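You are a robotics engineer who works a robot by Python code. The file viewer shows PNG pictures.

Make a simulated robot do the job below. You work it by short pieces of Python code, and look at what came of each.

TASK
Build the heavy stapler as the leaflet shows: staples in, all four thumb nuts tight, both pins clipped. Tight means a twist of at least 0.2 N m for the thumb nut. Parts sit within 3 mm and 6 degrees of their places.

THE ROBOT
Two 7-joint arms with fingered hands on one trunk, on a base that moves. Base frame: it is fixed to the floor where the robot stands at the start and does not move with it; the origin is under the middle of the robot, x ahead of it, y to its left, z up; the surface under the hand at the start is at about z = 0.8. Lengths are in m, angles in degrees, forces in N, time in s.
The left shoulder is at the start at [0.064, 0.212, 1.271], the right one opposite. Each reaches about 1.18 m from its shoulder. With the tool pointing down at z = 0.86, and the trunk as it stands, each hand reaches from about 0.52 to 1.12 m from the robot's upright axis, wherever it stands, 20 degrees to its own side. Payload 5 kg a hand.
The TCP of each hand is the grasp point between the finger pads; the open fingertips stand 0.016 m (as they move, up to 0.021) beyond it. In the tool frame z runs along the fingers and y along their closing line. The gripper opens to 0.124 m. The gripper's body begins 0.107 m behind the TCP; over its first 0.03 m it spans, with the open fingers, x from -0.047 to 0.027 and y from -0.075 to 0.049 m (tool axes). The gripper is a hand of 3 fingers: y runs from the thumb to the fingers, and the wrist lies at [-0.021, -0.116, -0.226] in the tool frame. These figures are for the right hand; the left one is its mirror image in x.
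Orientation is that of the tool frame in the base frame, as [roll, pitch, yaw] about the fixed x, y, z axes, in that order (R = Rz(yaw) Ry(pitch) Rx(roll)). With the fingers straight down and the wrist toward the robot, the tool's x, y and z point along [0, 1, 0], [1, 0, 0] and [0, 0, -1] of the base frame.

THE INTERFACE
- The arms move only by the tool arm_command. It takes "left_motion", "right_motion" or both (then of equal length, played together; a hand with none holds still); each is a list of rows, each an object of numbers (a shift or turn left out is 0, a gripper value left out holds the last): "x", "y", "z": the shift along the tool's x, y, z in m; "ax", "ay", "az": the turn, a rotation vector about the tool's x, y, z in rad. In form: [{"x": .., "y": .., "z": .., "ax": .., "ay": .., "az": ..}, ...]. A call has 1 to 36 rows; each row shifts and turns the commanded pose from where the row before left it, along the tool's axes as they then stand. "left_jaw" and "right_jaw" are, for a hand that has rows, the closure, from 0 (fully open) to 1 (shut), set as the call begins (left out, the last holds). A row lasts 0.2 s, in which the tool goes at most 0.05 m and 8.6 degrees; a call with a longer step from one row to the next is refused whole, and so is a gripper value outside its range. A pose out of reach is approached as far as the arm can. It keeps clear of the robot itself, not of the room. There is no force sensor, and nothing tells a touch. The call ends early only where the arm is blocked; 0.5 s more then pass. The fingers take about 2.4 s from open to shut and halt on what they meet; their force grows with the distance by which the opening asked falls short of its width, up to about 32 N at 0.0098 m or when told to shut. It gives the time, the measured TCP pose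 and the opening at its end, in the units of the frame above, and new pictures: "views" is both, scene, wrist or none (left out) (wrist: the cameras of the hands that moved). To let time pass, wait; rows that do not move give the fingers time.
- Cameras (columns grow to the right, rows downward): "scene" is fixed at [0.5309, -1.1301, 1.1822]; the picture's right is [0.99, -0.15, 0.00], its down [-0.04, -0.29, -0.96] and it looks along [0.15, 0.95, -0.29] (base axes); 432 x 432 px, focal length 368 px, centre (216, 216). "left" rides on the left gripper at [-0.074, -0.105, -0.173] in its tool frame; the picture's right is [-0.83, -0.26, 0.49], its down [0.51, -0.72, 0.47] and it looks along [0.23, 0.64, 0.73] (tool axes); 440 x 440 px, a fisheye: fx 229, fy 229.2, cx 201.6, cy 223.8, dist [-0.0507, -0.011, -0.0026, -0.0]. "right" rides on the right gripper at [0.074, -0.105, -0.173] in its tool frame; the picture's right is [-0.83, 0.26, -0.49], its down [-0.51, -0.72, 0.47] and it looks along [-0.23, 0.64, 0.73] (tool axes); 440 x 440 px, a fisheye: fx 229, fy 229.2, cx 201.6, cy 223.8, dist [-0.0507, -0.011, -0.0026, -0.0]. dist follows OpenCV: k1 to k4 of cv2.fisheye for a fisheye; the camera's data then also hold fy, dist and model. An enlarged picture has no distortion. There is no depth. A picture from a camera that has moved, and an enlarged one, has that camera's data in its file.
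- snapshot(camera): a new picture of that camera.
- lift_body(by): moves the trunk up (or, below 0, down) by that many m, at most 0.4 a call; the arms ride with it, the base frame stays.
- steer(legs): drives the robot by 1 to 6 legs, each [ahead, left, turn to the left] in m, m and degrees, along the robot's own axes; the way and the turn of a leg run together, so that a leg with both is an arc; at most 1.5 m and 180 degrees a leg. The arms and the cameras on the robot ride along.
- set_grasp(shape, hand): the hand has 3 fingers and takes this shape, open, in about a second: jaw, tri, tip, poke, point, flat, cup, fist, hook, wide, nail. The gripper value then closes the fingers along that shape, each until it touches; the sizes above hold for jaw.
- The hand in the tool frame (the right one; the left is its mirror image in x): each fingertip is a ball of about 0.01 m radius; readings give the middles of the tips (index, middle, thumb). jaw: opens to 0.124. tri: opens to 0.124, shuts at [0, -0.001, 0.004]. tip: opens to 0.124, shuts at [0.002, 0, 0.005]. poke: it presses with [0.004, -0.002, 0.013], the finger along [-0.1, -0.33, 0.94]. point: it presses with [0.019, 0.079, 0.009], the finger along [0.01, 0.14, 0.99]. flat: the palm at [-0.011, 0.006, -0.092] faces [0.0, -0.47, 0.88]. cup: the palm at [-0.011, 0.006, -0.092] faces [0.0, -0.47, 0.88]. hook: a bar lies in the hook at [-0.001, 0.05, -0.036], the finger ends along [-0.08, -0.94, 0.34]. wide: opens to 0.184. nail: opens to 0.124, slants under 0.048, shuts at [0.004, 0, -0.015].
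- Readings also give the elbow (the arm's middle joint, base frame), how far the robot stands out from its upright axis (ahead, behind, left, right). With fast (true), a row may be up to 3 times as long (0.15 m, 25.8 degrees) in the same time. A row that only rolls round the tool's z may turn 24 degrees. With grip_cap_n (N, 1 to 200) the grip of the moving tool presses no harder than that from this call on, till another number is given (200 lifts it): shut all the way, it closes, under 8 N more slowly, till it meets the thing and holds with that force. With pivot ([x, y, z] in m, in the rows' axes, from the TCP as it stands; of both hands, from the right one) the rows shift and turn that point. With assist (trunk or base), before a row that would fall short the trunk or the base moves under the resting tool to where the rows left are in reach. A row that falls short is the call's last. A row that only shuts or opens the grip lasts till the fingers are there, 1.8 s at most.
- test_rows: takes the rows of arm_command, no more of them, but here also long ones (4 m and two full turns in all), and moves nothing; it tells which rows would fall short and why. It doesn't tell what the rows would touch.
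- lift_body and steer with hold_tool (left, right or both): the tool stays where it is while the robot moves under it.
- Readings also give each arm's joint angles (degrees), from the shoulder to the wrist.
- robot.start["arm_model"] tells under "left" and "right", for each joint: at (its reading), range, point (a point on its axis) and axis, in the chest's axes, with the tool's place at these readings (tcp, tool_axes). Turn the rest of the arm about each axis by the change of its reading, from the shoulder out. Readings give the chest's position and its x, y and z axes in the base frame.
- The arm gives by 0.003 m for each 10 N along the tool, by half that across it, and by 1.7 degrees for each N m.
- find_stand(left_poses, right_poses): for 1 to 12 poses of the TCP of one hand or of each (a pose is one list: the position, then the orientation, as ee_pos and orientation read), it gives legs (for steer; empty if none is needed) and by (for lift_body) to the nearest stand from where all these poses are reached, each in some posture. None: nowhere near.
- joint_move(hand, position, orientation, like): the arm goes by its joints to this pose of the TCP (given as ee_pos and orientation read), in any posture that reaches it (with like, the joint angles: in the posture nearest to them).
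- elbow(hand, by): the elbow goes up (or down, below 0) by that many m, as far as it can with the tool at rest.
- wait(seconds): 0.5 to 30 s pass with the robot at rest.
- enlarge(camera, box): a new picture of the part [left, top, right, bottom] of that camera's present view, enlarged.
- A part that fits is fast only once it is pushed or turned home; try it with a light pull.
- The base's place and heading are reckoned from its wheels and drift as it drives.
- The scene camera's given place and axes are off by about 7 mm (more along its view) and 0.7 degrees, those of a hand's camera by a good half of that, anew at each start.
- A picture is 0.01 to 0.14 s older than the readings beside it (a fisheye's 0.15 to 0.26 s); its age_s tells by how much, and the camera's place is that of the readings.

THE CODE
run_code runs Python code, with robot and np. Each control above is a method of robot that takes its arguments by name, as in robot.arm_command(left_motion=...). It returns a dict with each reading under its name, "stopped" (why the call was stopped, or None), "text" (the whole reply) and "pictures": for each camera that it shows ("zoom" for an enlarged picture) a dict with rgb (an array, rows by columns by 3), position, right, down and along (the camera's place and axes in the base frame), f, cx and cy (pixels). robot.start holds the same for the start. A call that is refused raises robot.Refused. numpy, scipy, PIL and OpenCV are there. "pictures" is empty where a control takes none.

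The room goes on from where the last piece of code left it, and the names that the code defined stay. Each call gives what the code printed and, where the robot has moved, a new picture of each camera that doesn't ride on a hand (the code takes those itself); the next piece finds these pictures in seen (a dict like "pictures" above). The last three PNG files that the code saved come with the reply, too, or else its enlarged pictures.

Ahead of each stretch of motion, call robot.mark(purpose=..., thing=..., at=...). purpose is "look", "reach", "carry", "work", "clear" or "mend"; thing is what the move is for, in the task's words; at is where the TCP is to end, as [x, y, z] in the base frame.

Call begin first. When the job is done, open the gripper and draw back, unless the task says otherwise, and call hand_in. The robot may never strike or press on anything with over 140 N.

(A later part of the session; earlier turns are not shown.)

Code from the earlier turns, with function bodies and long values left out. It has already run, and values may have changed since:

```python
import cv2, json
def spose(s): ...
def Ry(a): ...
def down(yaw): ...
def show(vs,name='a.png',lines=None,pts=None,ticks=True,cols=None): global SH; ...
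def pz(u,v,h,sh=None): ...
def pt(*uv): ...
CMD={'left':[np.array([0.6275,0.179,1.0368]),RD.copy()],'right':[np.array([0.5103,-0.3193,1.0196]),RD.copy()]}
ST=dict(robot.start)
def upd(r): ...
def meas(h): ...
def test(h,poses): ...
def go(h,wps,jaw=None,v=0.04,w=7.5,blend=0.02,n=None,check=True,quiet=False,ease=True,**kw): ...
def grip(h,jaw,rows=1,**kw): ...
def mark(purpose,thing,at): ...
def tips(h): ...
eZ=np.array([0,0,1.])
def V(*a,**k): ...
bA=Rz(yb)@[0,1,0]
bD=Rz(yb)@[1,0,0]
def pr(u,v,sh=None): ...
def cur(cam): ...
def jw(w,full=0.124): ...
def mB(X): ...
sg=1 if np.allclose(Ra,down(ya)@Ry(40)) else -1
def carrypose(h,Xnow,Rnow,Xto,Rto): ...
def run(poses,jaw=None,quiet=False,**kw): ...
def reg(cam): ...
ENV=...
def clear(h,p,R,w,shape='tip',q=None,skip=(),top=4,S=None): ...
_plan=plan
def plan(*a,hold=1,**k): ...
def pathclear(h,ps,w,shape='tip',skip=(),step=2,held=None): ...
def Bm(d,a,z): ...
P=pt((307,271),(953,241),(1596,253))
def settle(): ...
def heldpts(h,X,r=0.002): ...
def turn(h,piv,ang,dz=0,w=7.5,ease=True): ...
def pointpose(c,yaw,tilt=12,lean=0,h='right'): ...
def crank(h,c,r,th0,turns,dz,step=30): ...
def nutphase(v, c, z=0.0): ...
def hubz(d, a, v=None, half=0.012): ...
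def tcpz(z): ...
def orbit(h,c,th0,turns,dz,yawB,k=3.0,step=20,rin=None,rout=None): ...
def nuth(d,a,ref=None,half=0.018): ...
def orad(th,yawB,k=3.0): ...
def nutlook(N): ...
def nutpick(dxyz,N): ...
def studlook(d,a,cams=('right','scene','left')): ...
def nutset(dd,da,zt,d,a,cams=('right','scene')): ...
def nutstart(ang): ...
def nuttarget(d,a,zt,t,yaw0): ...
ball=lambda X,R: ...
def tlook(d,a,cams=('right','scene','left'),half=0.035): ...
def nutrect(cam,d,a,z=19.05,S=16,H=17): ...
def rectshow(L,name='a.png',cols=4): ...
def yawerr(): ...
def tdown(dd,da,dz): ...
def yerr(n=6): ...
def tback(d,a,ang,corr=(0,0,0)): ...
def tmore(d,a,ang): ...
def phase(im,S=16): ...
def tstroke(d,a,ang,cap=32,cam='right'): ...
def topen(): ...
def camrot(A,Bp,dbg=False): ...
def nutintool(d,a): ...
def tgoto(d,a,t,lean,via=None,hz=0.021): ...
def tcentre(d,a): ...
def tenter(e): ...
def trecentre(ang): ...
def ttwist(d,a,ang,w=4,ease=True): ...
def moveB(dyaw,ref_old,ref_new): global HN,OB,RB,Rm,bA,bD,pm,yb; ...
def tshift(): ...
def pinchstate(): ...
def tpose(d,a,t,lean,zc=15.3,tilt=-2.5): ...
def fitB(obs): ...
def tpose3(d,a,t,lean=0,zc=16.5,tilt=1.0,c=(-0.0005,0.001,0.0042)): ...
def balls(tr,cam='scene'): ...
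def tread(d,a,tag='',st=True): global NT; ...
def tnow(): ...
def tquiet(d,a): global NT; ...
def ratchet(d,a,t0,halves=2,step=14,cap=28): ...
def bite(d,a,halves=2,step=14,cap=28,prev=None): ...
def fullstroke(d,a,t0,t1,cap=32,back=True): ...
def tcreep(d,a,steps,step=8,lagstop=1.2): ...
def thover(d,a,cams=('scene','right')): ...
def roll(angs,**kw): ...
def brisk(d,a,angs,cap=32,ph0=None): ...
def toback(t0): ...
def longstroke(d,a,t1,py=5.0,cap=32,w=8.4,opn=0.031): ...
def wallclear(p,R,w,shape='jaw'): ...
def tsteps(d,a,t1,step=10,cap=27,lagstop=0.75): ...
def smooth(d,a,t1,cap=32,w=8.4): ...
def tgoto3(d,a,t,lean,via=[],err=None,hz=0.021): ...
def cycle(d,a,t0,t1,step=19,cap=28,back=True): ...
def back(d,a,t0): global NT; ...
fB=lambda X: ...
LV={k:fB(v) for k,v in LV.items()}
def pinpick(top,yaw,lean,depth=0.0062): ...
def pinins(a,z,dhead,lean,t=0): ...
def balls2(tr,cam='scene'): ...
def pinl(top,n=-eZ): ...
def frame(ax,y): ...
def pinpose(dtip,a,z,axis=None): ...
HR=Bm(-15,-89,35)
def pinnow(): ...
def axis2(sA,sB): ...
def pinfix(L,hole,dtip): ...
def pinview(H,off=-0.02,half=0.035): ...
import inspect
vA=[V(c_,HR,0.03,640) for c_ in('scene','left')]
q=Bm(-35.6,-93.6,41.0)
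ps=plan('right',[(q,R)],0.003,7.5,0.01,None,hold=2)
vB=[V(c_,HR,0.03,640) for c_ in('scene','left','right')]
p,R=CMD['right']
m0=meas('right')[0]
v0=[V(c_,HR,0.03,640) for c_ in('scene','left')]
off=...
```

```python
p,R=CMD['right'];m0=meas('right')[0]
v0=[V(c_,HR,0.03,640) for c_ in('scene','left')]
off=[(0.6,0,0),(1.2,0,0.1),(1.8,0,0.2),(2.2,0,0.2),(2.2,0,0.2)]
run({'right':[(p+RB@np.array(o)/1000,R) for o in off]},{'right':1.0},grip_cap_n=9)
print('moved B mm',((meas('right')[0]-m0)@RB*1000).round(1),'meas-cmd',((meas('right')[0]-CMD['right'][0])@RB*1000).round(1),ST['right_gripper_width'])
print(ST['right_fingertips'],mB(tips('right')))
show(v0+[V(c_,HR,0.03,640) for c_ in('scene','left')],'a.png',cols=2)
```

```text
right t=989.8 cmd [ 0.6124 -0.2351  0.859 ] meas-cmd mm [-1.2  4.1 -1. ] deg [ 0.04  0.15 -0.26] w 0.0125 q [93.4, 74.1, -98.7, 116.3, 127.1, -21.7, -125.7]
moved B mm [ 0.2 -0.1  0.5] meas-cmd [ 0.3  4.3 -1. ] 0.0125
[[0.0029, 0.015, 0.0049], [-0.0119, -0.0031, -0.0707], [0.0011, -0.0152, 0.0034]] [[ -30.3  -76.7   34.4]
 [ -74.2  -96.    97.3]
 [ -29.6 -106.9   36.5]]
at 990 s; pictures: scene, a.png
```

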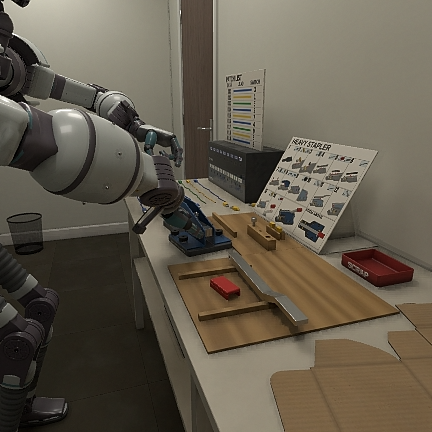

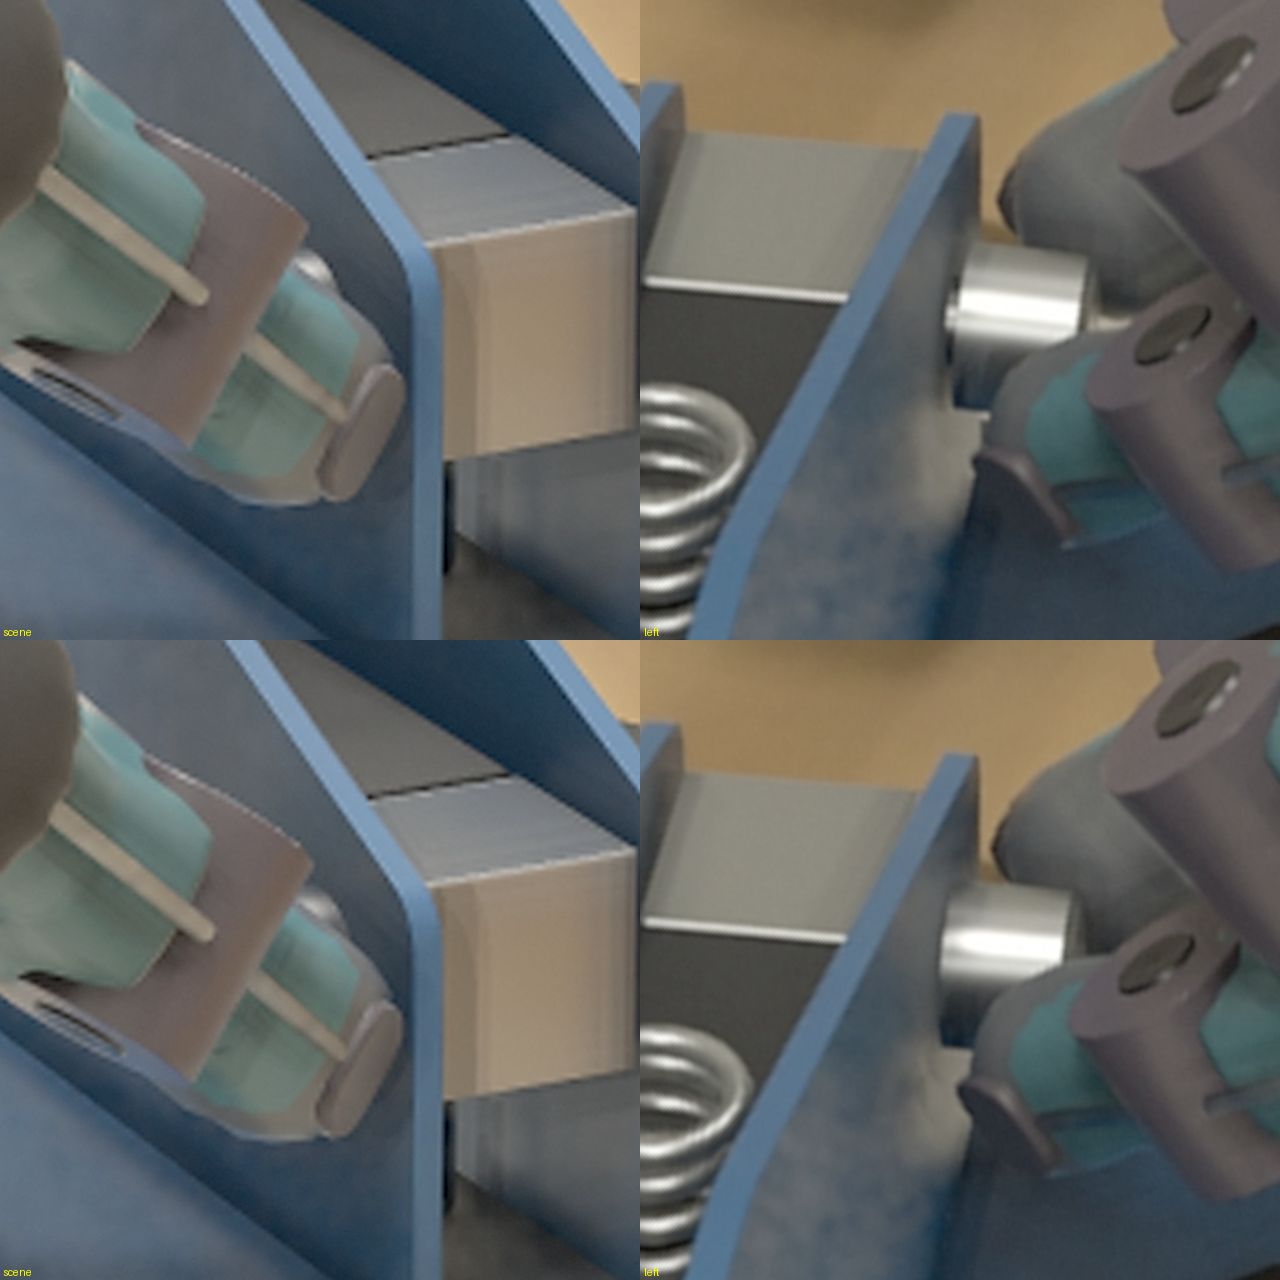

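```python
print(LV)
print({k:(v if len(str(v))<200 else '...') for k,v in ENV.items()}.keys())
vs=[V('left',Bm(0,140,80),0.03,900),V('left',Bm(0,13,85),0.035,900)]
show(vs,'a.png')
vs2=[V('scene',Bm(0,140,80),0.04,900),V('scene',Bm(0,13,85),0.04,900)]
show(vs2,'b.png');show(vs,'a.png')
```

```text
{'n0': array([ 0.6809, -0.3381,  0.8346]), 'f0': array([ 0.7037, -0.3345,  0.8349]), 'n1': array([ 0.7124, -0.5273,  0.8327]), 'f1': array([ 0.7343, -0.5234,  0.8332]), 'n2': array([ 0.7207, -0.5776,  0.8511]), 'f2': array([ 0.742 , -0.573 ,  0.8521]), 'n3': array([ 0.7325, -0.6514,  0.8504]), 'f3': array([ 0.7548, -0.6473,  0.8514]), 'hole': array([ 0.6833, -0.3382,  0.8234]), 'b0': array([ 0.682 , -0.3297,  0.8159]), 'b1': array([ 0.7125, -0.5313,  0.8175]), 'b2': array([ 0.7201, -0.5818,  0.8421]), 'b3': array([ 0.7311, -0.6549,  0.8435]), 'holetop': array([ 0.6832, -0.3373,  0.8277]), 'holebot': array([ 0.6835, -0.3394,  0.8192])}
dict_keys(['table', 'boardL', 'boardR', 'leaflet', 'pinholder', 'pin1', 'clipholder', 'clip1', 'clip2', 'fence', 'base', 'mag', 'batten1', 'batten2', 'grip', 'lever', 'cover', 'spring2', 'driver', 'plateB', 'plateA', 'nutA', 'nutB', 'nutC', 'nutD'])
at 990 s; pictures: b.png, a.png
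```

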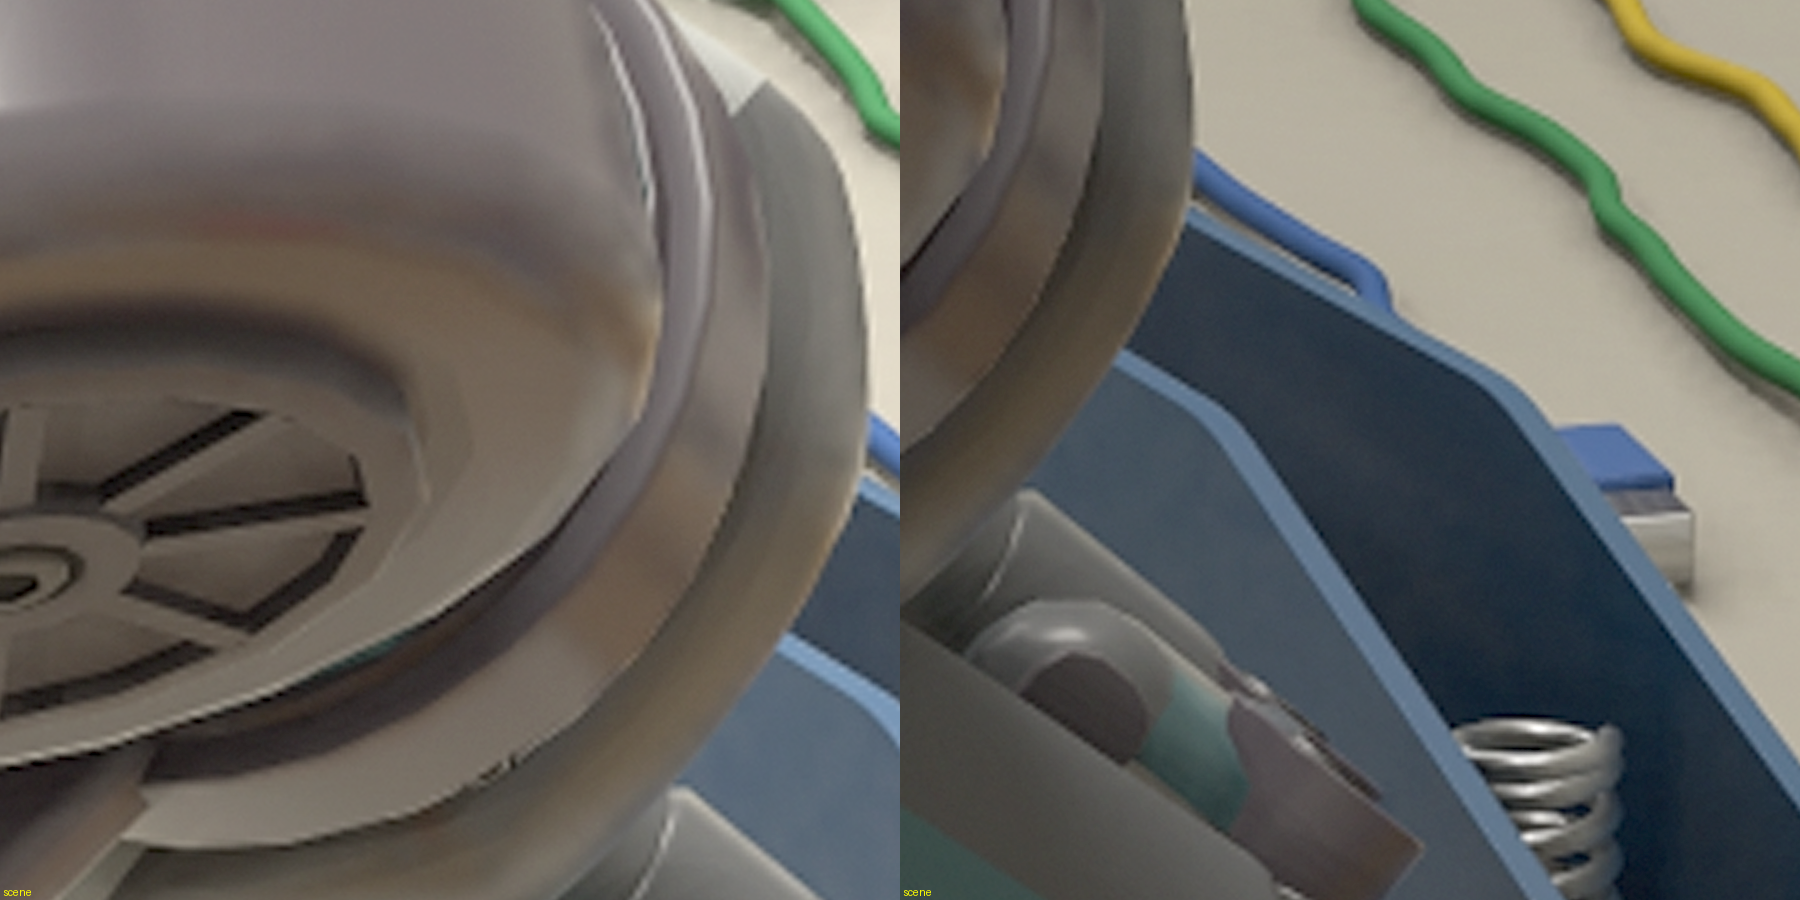

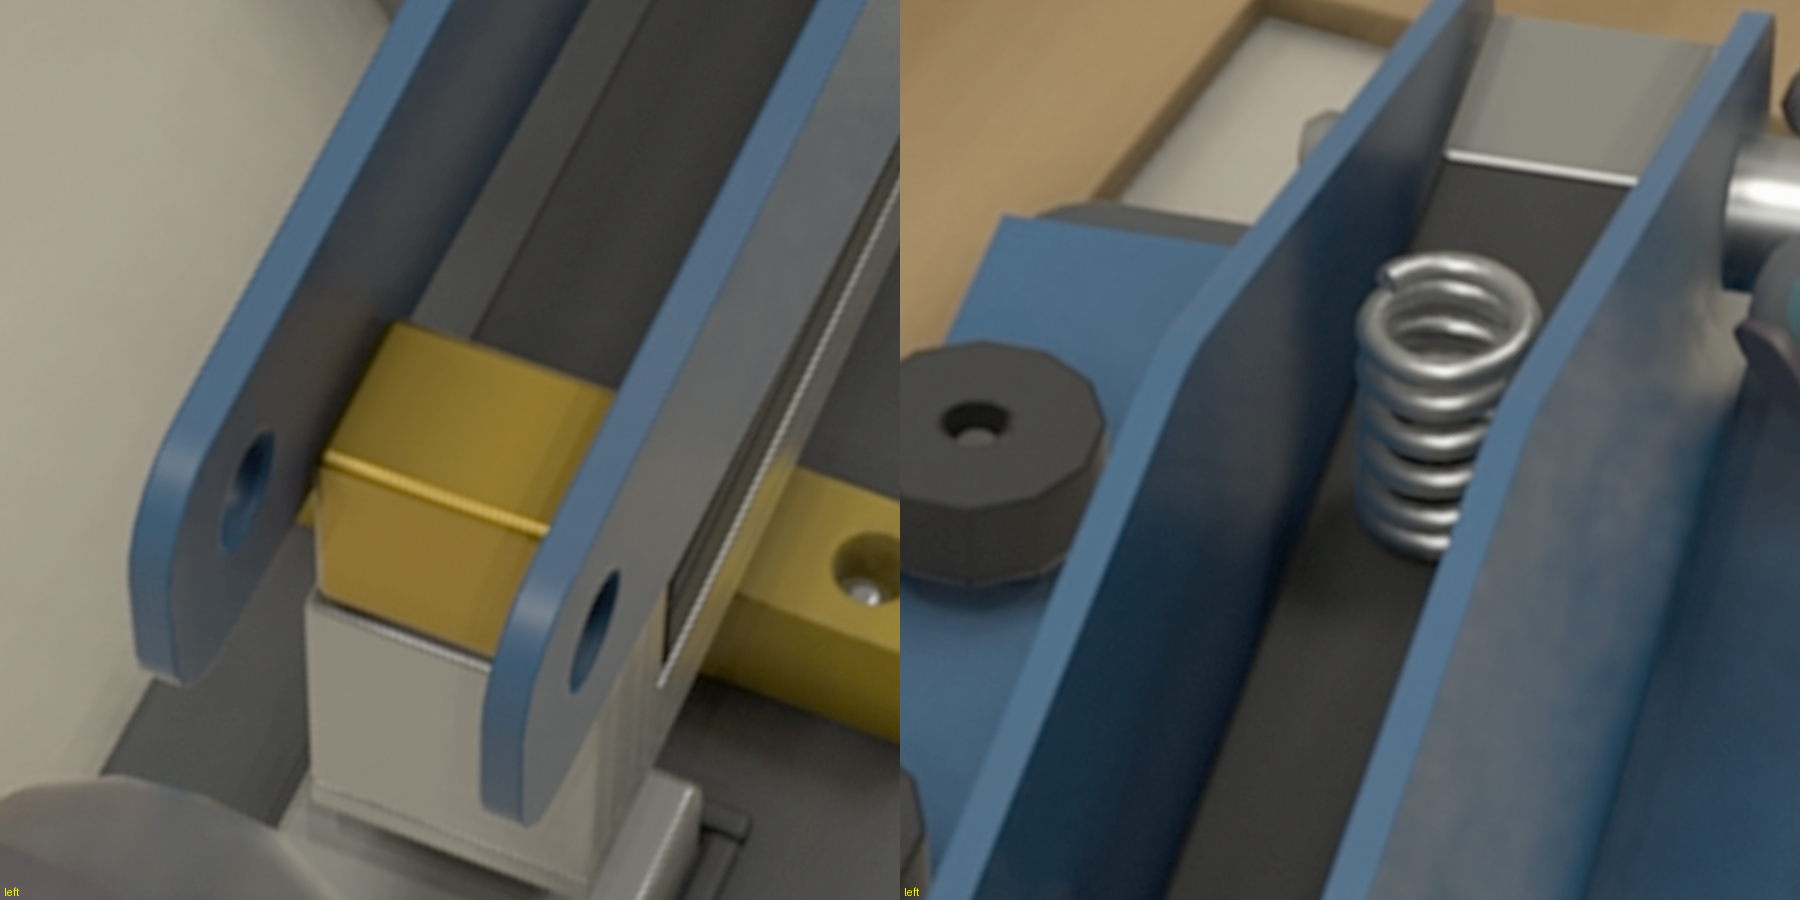

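```python
zt=Bm(0,0,89)[2]
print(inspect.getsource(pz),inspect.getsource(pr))
for nm,uv in [('far in',(447,2)),('far in',(325,222)),('far in',(205,438)),('far out',(403,2)),('far out',(170,424)),('near in',(822,2)),('near in',(675,285)),('near in',(532,565)),('near out',(868,2)),('near out',(572,580)),
 ('far in',(1193,352)),('far in',(975,898)),('far out',(1160,347)),('far out',(932,890)),('near in',(1497,415)),('near in',(1324,898)),('near out',(1530,422)),('near out',(1367,898))]:
    print(nm,mB(pz(*uv,zt)))
# top edge profiles across the plates, sub-pixel
def prof(a,z=89):
    v=V('left',Bm(0,a,z),0.022,880,g=1.0);ds=np.arange(-20,20,0.05)
    im=v['rgb'].astype(float);acc=0
    for da in np.linspace(-3,3,13):
        uv=P(v,np.array([Bm(d,a+da,z) for d in ds]))-.5
        acc=acc+cv2.remap(im,uv[:,0].astype(np.float32)[None],uv[:,1].astype(np.float32)[None],cv2.INTER_LINEAR)[0]
    acc/=13;b=acc[:,2]-acc[:,0];g=np.gradient(cv2.GaussianBlur(b[None],(0,0),3)[0])
    from scipy.signal import find_peaks
    k,_=find_peaks(abs(g),height=abs(g).max()*0.25,distance=20);return ds[k].round(2),np.sign(g[k])
for a in (25,60,100,125,145): print(a,prof(a))
```

```text
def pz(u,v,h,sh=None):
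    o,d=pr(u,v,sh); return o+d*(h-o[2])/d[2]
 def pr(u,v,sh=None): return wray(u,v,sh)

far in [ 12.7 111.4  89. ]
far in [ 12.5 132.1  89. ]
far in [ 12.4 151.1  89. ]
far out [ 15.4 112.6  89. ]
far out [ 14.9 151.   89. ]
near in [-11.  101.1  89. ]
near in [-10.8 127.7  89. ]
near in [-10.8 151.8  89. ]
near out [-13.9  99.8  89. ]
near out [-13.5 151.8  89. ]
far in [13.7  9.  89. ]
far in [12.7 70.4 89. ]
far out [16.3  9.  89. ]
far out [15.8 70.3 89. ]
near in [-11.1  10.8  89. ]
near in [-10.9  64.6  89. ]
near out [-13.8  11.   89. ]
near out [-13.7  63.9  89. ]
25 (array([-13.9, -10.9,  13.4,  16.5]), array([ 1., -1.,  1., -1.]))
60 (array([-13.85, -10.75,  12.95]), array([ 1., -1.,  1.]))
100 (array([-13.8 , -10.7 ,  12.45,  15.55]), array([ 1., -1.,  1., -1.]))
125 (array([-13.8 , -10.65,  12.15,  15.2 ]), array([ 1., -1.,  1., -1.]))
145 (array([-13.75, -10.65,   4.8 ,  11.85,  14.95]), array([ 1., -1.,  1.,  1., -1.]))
at 990 s; pictures: 7318_zoom.png, 7320_zoom.png, 7322_zoom.png
```

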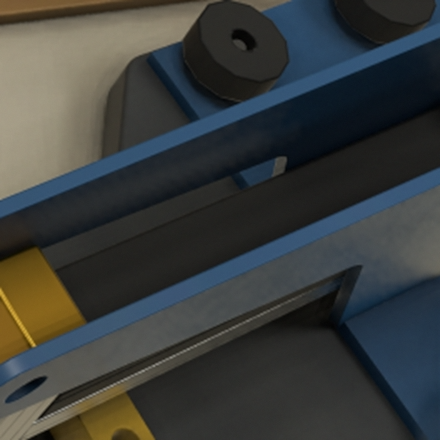

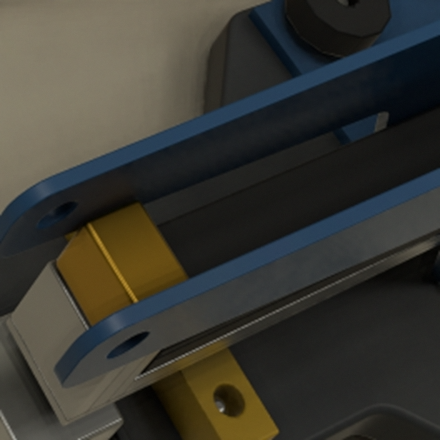

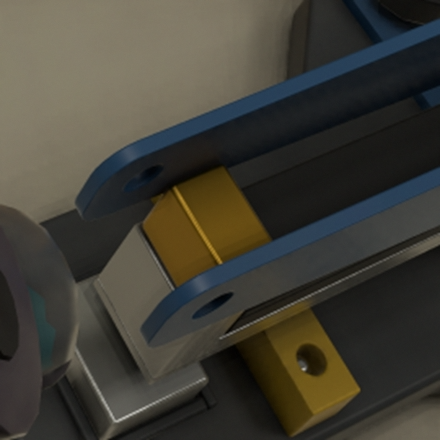

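```python
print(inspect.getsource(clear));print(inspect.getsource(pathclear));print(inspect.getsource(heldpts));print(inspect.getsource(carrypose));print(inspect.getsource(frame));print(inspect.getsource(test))
print(ENV['lever'],ENV['batten1'],ENV['batten2'],ENV['grip'],ENV['plateA'])
L_=[np.array([LV[k] for k in ('n0','n1','n2','n3','f3','f2','f1','f0','n0')]),np.array([LV[k] for k in ('b0','b1','b2','b3')])]
vs=[V('scene',(LV['n0']+LV['f0'])/2,0.04,640),V('scene',(LV['n1']+LV['f2'])/2,0.05,640),V('scene',(LV['n3']+LV['f3'])/2,0.04,640)]
show(vs,'a.png',lines=L_)
```

```text
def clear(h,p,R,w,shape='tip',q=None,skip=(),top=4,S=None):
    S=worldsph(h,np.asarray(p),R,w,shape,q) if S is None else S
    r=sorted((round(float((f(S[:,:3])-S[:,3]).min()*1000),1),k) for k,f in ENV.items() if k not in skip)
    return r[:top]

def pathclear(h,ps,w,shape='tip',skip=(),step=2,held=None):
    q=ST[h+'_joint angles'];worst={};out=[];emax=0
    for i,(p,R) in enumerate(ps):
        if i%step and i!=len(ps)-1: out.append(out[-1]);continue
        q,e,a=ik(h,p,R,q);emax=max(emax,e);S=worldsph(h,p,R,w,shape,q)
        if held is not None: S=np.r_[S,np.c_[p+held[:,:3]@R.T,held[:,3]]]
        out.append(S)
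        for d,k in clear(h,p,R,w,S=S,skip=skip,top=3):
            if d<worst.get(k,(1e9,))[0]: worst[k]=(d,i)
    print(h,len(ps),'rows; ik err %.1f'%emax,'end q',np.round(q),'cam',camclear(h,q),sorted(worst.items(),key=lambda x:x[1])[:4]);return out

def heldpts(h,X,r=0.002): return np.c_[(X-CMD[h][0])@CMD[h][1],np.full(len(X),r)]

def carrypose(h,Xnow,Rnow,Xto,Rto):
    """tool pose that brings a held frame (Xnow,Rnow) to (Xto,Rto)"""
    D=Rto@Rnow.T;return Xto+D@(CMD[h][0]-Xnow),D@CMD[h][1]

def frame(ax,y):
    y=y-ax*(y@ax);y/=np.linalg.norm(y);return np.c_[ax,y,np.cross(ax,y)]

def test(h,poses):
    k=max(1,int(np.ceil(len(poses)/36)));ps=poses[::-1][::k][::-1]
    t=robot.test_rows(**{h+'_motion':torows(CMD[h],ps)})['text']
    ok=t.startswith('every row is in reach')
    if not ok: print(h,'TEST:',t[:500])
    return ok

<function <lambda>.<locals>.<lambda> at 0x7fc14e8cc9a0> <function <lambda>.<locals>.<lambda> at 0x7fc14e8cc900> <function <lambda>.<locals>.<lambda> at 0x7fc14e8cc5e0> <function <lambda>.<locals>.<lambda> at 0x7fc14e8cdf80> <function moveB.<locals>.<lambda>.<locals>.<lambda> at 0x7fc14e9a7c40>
at 990 s; pictures: a.png
```

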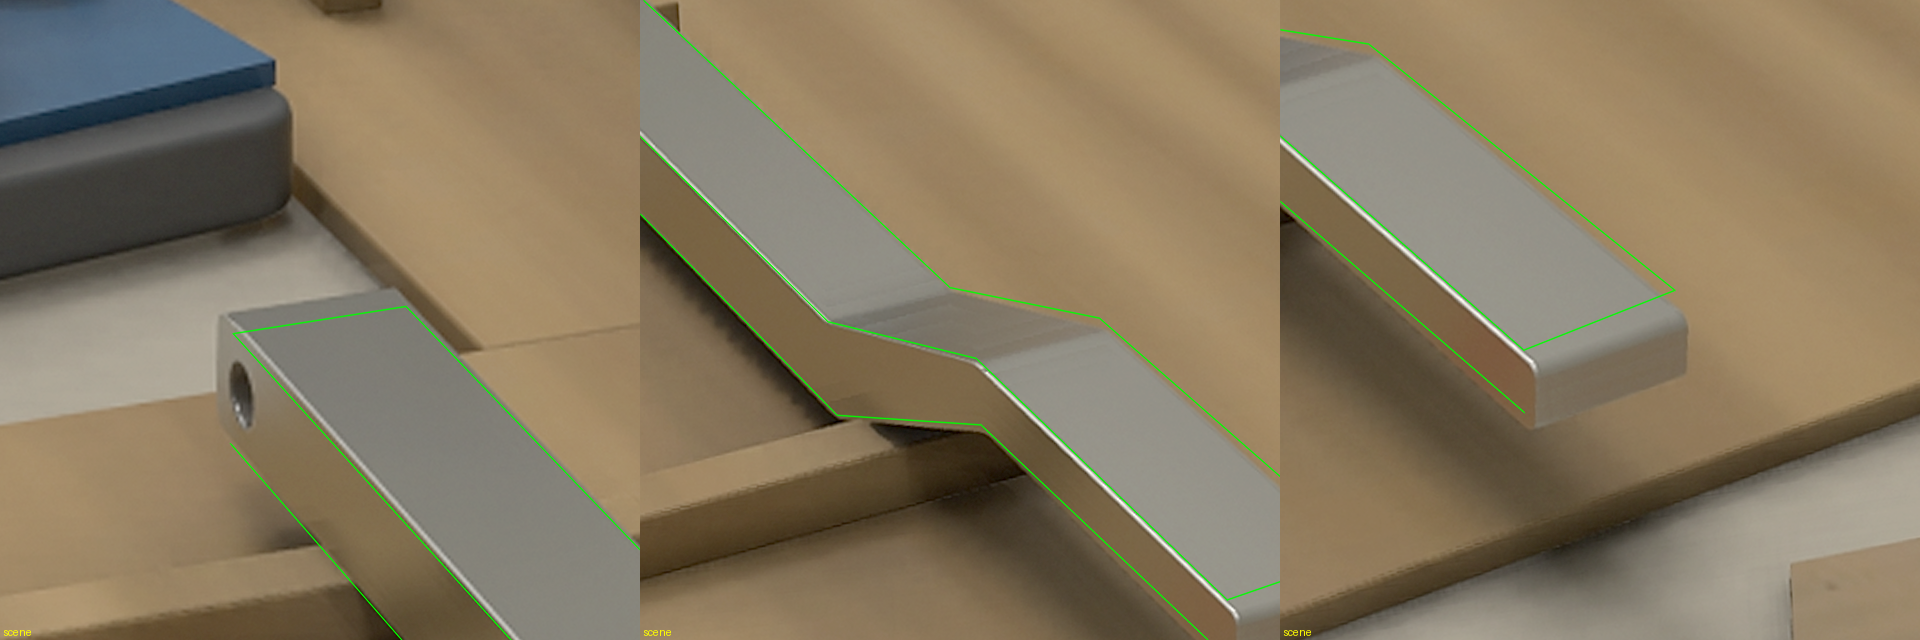

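```python
yl=9.3;lD=np.array([np.cos(np.radians(yl)),np.sin(np.radians(yl)),0]);lA=np.cross(eZ,lD)
LF=(LV['n0']+LV['f0'])/2+0.007*lA;LF[2]=0.834
G=LF-0.146*lA;Rg=down(yl)
p,R=CMD['right']
mid=down(65)@Ry(sg*18)
wA=[(p-0.02*bD+0.002*eZ,R,0.012),(p-0.04*bD+0.06*eZ-0.02*bA,down(100)@Ry(sg*38)),(np.array([0.645,-0.38,0.95]),down(50)@Ry(sg*14))]
hov=G+0.045*eZ-np.array([0.002,0.004,-0.001])
wB=[(hov+0.03*eZ-0.008*lD,down(16)),(hov,Rg)]
psA=[(p,R)]*2+plan('right',wA,0.04,7.5,0.03,None,hold=0)
_=pathclear('right',psA,0.025);print(test('right',psA))
psB=_plan('right',wB,0.04,7.5,0.03,None,start=psA[-1]);print(test('right',psA+psB));_=pathclear('right',psA+psB,0.06,shape='jaw',skip=('plateA','plateB','nutA','nutB','nutC','nutD','mag'))
print(clear('right',G+0.0*eZ,Rg,0.045,'jaw',top=6))
```

```text
right 15 rows; ik err 0.0 end q [ 75.  79. -60. 117.  77. -47. -17.] cam 73 [('plateA', (4.9, 0)), ('cover', (8.7, 0)), ('mag', (9.1, 0)), ('nutA', (27.3, 4))]
True
True
right 23 rows; ik err 0.0 end q [ 72.  74. -60. 101.  65. -46.  21.] cam 91 [('cover', (-2.1, 0)), ('base', (10.6, 2)), ('spring2', (16.8, 0)), ('lever', (39.7, 22))]
[(1.4, 'grip'), (10.2, 'lever'), (12.8, 'boardR'), (18.0, 'table'), (33.8, 'batten2'), (82.8, 'batten1')]
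at 990 s; pictures: scene
```

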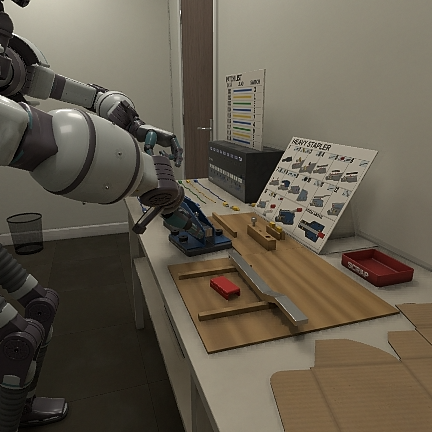

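```python
mark('clear','rear pin',psA[-1][0])
run({'right':psA},{'right':jw(0.026)},grip_cap_n=20,quiet=True)
upd(robot.set_grasp(shape='jaw',hand='right'))
mark('reach','lever',hov)
go('right',wB,jaw=jw(0.040),blend=0.03)
settle();reg('right');reg('left')
ENV.pop('pin0',None)
print(ST['right_fingertips'],ST['right_gripper_width'])
vs=[V('right',LF,0.035,640),V('right',G,0.06,640),V('right',(LV['n1']+LV['f2'])/2,0.06,640),V('left',LF,0.035,640),V('scene',G,0.06,640),V('scene',HR,0.04,640)]
show(vs,'a.png',lines=L_)
```

```text
right t=997.9 cmd [ 0.7128 -0.4775  0.88  ] meas-cmd mm [-0.9  3.4 -4. ] deg [0.26 0.25 0.  ] w 0.0401 q [104.1, 75.6, -100.1, 100.6, 67.1, -37.0, 27.4]
right leaf pts 102 true-cmd mm [-0.6  3.  -3.8] deg [ 0.09  0.18 -0.1 ]
left leaf pts 115 true-cmd mm [-0.3 -1.2  0.5] deg [ 0.27  0.14 -0.37]
[[0.0078, 0.0298, 0.0043], [-0.0165, 0.0301, 0.0046], [0.0, -0.0308, 0.0048]] 0.0401
at 998 s; pictures: scene, a.png
```

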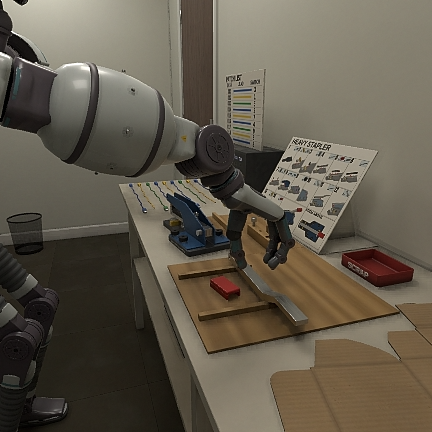

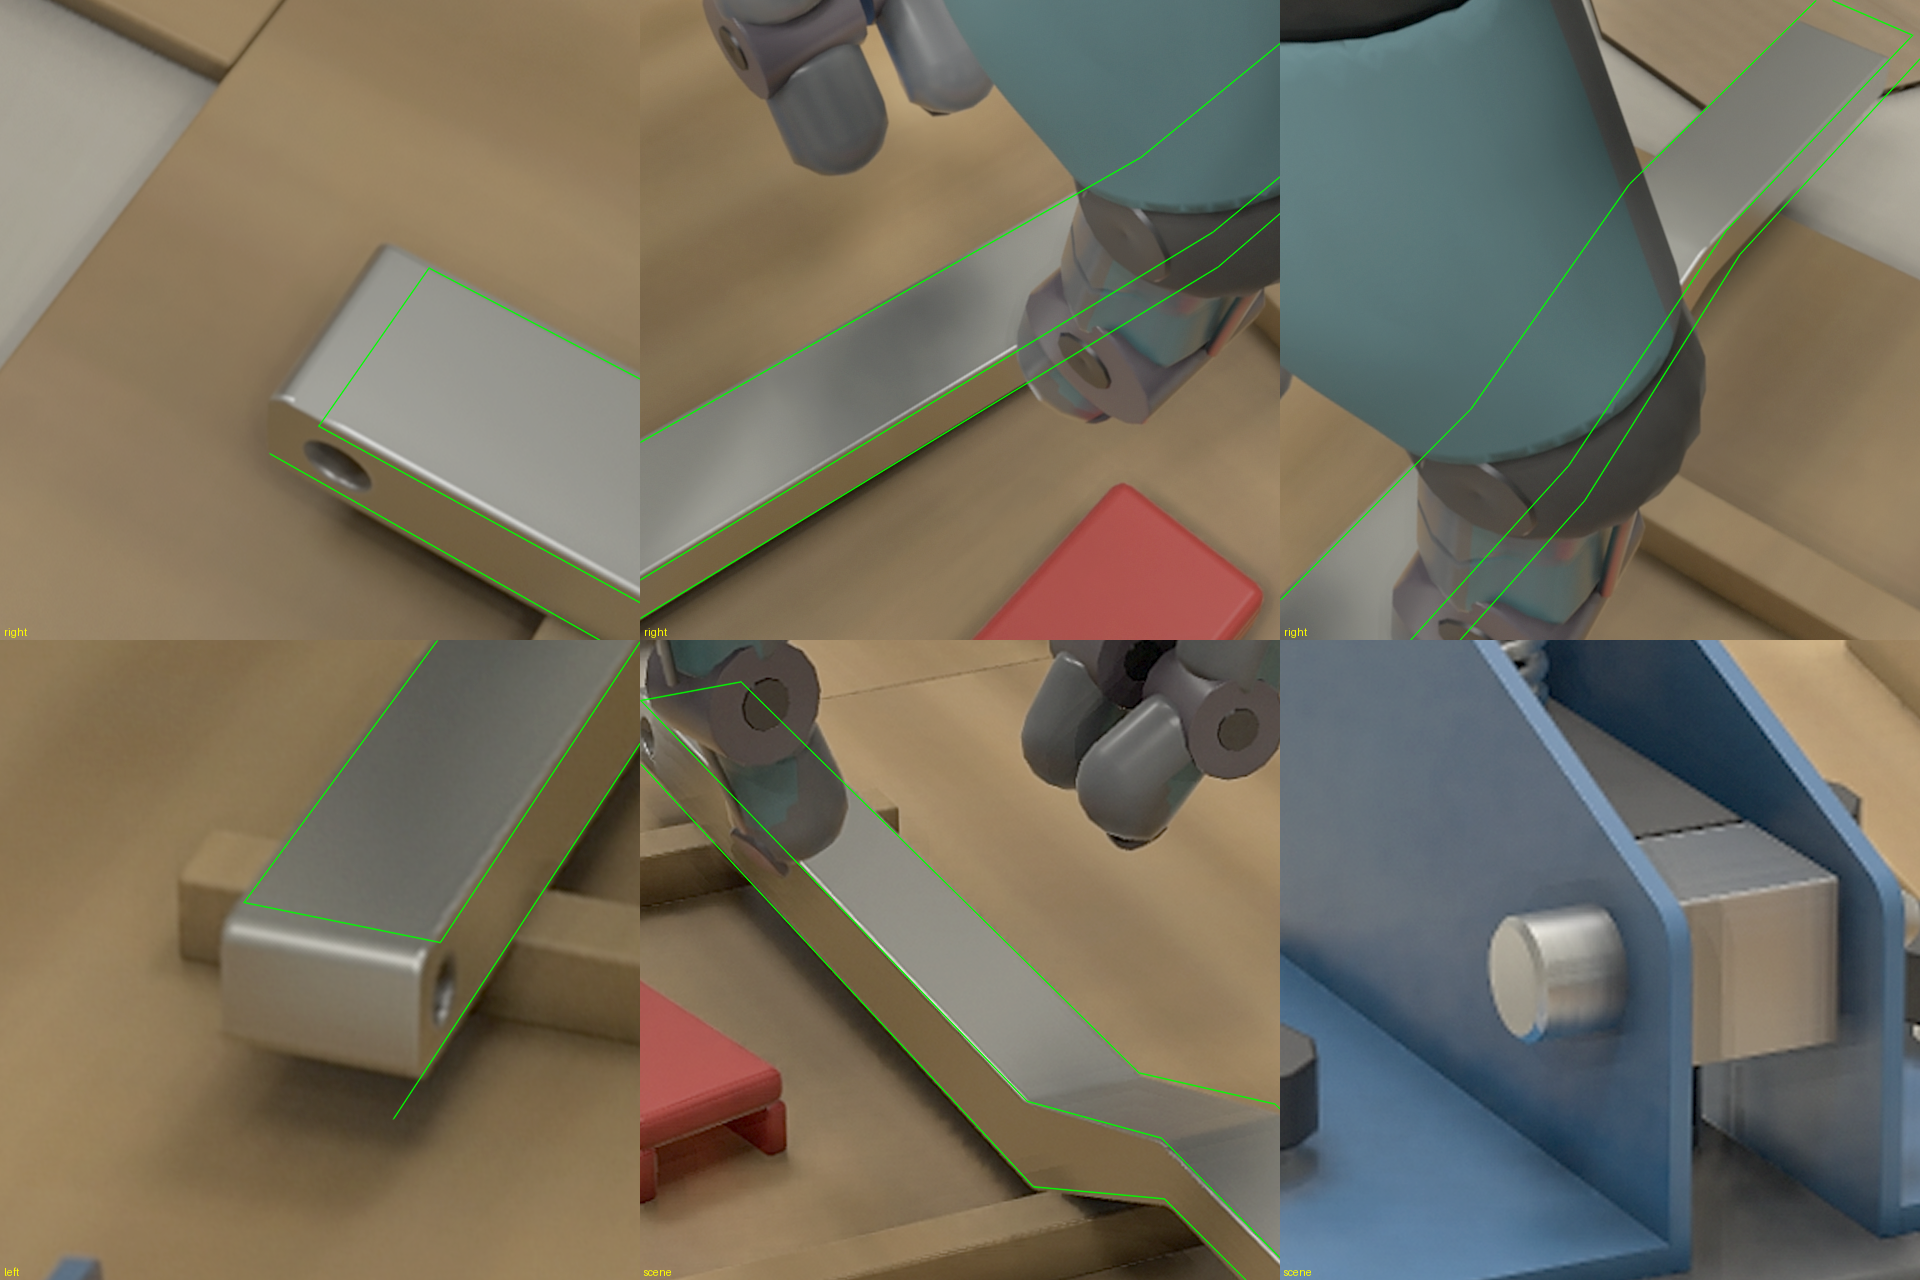

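```python
E=(LV['n3']+LV['f3'])/2
vs=[V('right',LF-0.008*lA-0.008*eZ,0.025,640),V('left',LF-0.008*lA-0.008*eZ,0.025,640),V('scene',LF-0.008*lA-0.008*eZ,0.025,640),V('right',E,0.03,640),V('left',E,0.03,640),V('scene',E,0.03,640)]
show(vs,'a.png')
```

```text
at 998 s; pictures: a.png
```

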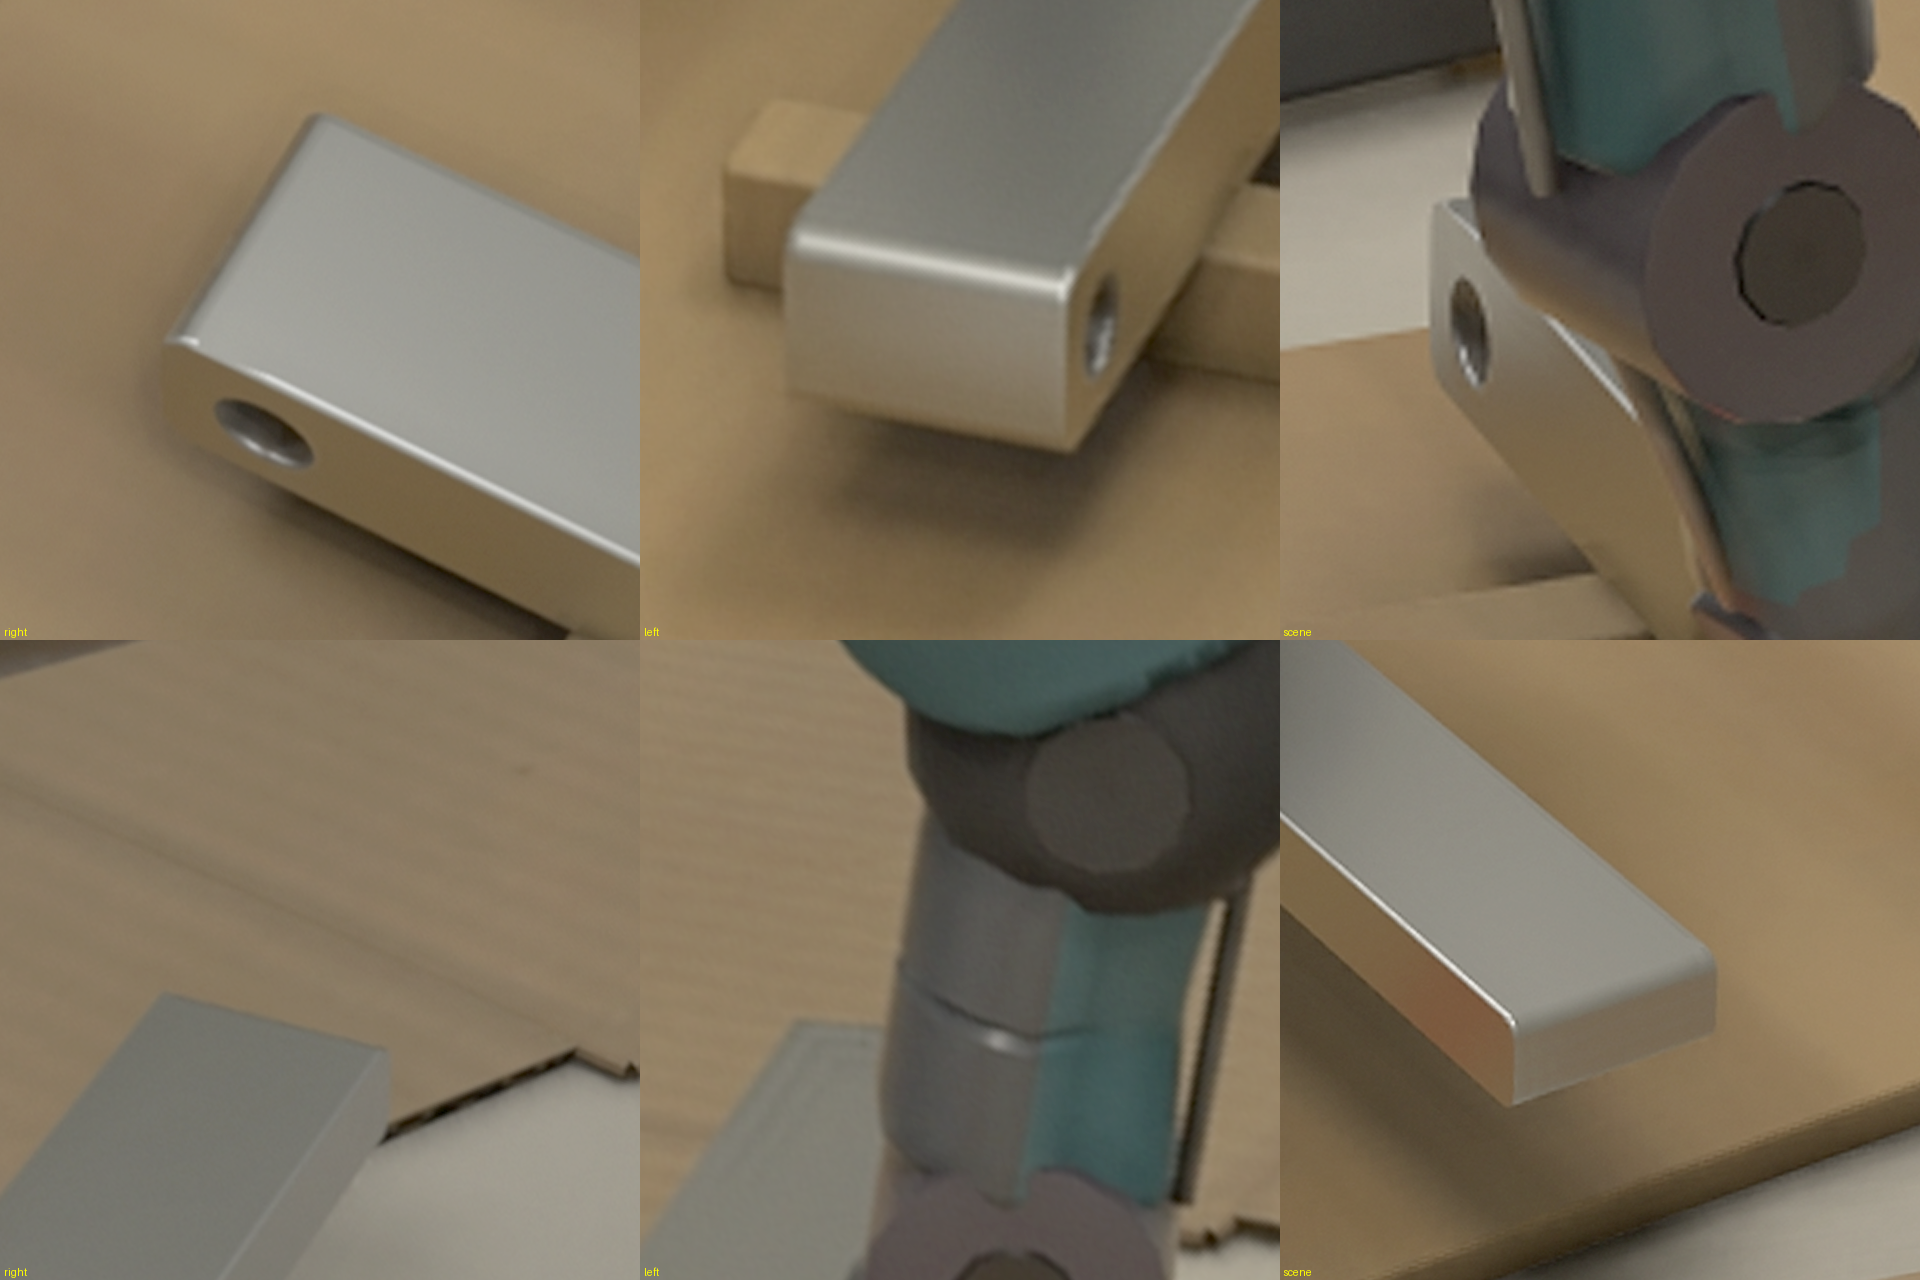

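```python
Hl,res=pt((265,433),(1102,325),(1470,331));print(Hl,res)
En,res=pt((386,1050),(1513,1017));print(En,res)
Ef,res=pt((166,993),(797,1021),(1708,949));print(Ef,res)
RL=np.c_[lD,lA,eZ]
mL=lambda X:((np.asarray(X)-Hl)@RL*1000).round(1)
print('En',mL(En),'Ef',mL(Ef))
def onp(uv,X0,n):
    o,d=pr(*uv);return o+d*((X0-o)@n)/(d@n)
for nm,uv in [('R top edge',(300,392)),('R top edge',(630,558)),('R bot edge',(265,482)),('R bot',(560,628)),('R front',(163,380)),('L top',(1110,215)),('L top',(1250,10)),('L bot',(1140,350)),('L front',(1067,360)),('S front',(1431,290)),('S bot',(1500,460)),('S top',(1600,375)),('hole R1',(217,408)),('hole R2',(313,458)),('S endbot',(1513,1104)),('S endtop',(1513,1017)),('S top',(1290,822)),('S bot',(1290,913))]:
    print(nm,mL(onp(uv,Hl,lD)))
ztop=Hl[2]+0.009
for nm,uv in [('R far',(400,148)),('R far',(630,258)),('L far',(830,170)),('L far',(945,10))]: print(nm,mL(pz(*uv,ztop)))
XF=onp((1067,360),Hl,lD)
for nm,uv in [('L farfront',(787,320)),('L nearfront',(1067,360))]: print(nm,mL(onp(uv,XF,lA)))
```

```text
[ 0.6816 -0.3404  0.8272] [0.0001, 0.0001, 0.0001]
[ 0.7353 -0.6474  0.8452] [0.0003, 0.0003]
[ 0.7575 -0.6433  0.8451] [0.0003, 0.0003, 0.0001]
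En [   3.5 -311.7   18. ] Ef [  26.  -311.2   17.9]
R top edge [-0.  -3.2  9.6]
R top edge [  0.  -30.3   8.7]
R bot edge [-0.   0.1 -8.6]
R bot [ -0.  -25.8  -8.7]
R front [-0.   8.9  0.6]
L top [-0.  -1.7  9. ]
L top [ -0.  -36.8   8.2]
L bot [-0.  -9.6 -8.1]
L front [-0.   8.3  1.7]
S front [ 0.   9.  -0.1]
S bot [-0.  -6.7 -8.1]
S top [ -0.  -28.8   8.3]
hole R1 [-0.   4.1  0.3]
hole R2 [ 0.  -4.2 -0.2]
S endbot [   0.  -317.7   13. ]
S endtop [  -0.  -317.8   22.7]
S top [  -0.  -276.7   23.1]
S bot [   0.  -276.2   12.5]
R far [22.5  0.4  9. ]
R far [ 22.2 -19.4   9. ]
L far [22.7 -0.6  9. ]
L far [ 22.7 -27.2   9. ]
L farfront [23.   8.3  0.4]
L nearfront [-0.   8.3  1.7]
at 998 s; pictures: none, as the robot has not moved
```

```python
lA2=Ef-En;lA2[2]=0
yl2=np.degrees(np.arctan2(*( (lambda v:(-v[0],v[1]))(Hl-En) )));print('lever yaw',yl2)
vs=[V('left',Hl+0.011*lD+0.008*lA,0.016,900,g=0.8),V('left',Bm(0.5,140,72),0.019,900,g=0.8)]
show(vs,'a.png')
print(((spose(cur('left'))[1]-Hl)@RL*1000).round(),((spose(cur('right'))[1]-Hl)@RL*1000).round(),((spose(cur('scene'))[1]-Hl)@RL*1000).round())
for a in (25,100,145): print(a,prof(a))
show(vs,'a.png')
```

```text
lever yaw 9.937092157548618
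[-168.  502.  334.] [-100.  -59.  229.] [-277. -769.  358.]
25 (array([-15.15, -12.1 ,  12.3 ,  15.4 ]), array([ 1., -1.,  1., -1.]))
100 (array([-15.  , -11.85,  11.4 ,  14.55]), array([ 1., -1.,  1., -1.]))
145 (array([-14.95, -11.85,   3.75,  10.85,  13.95]), array([ 1., -1.,  1.,  1., -1.]))
at 998 s; pictures: a.png
```

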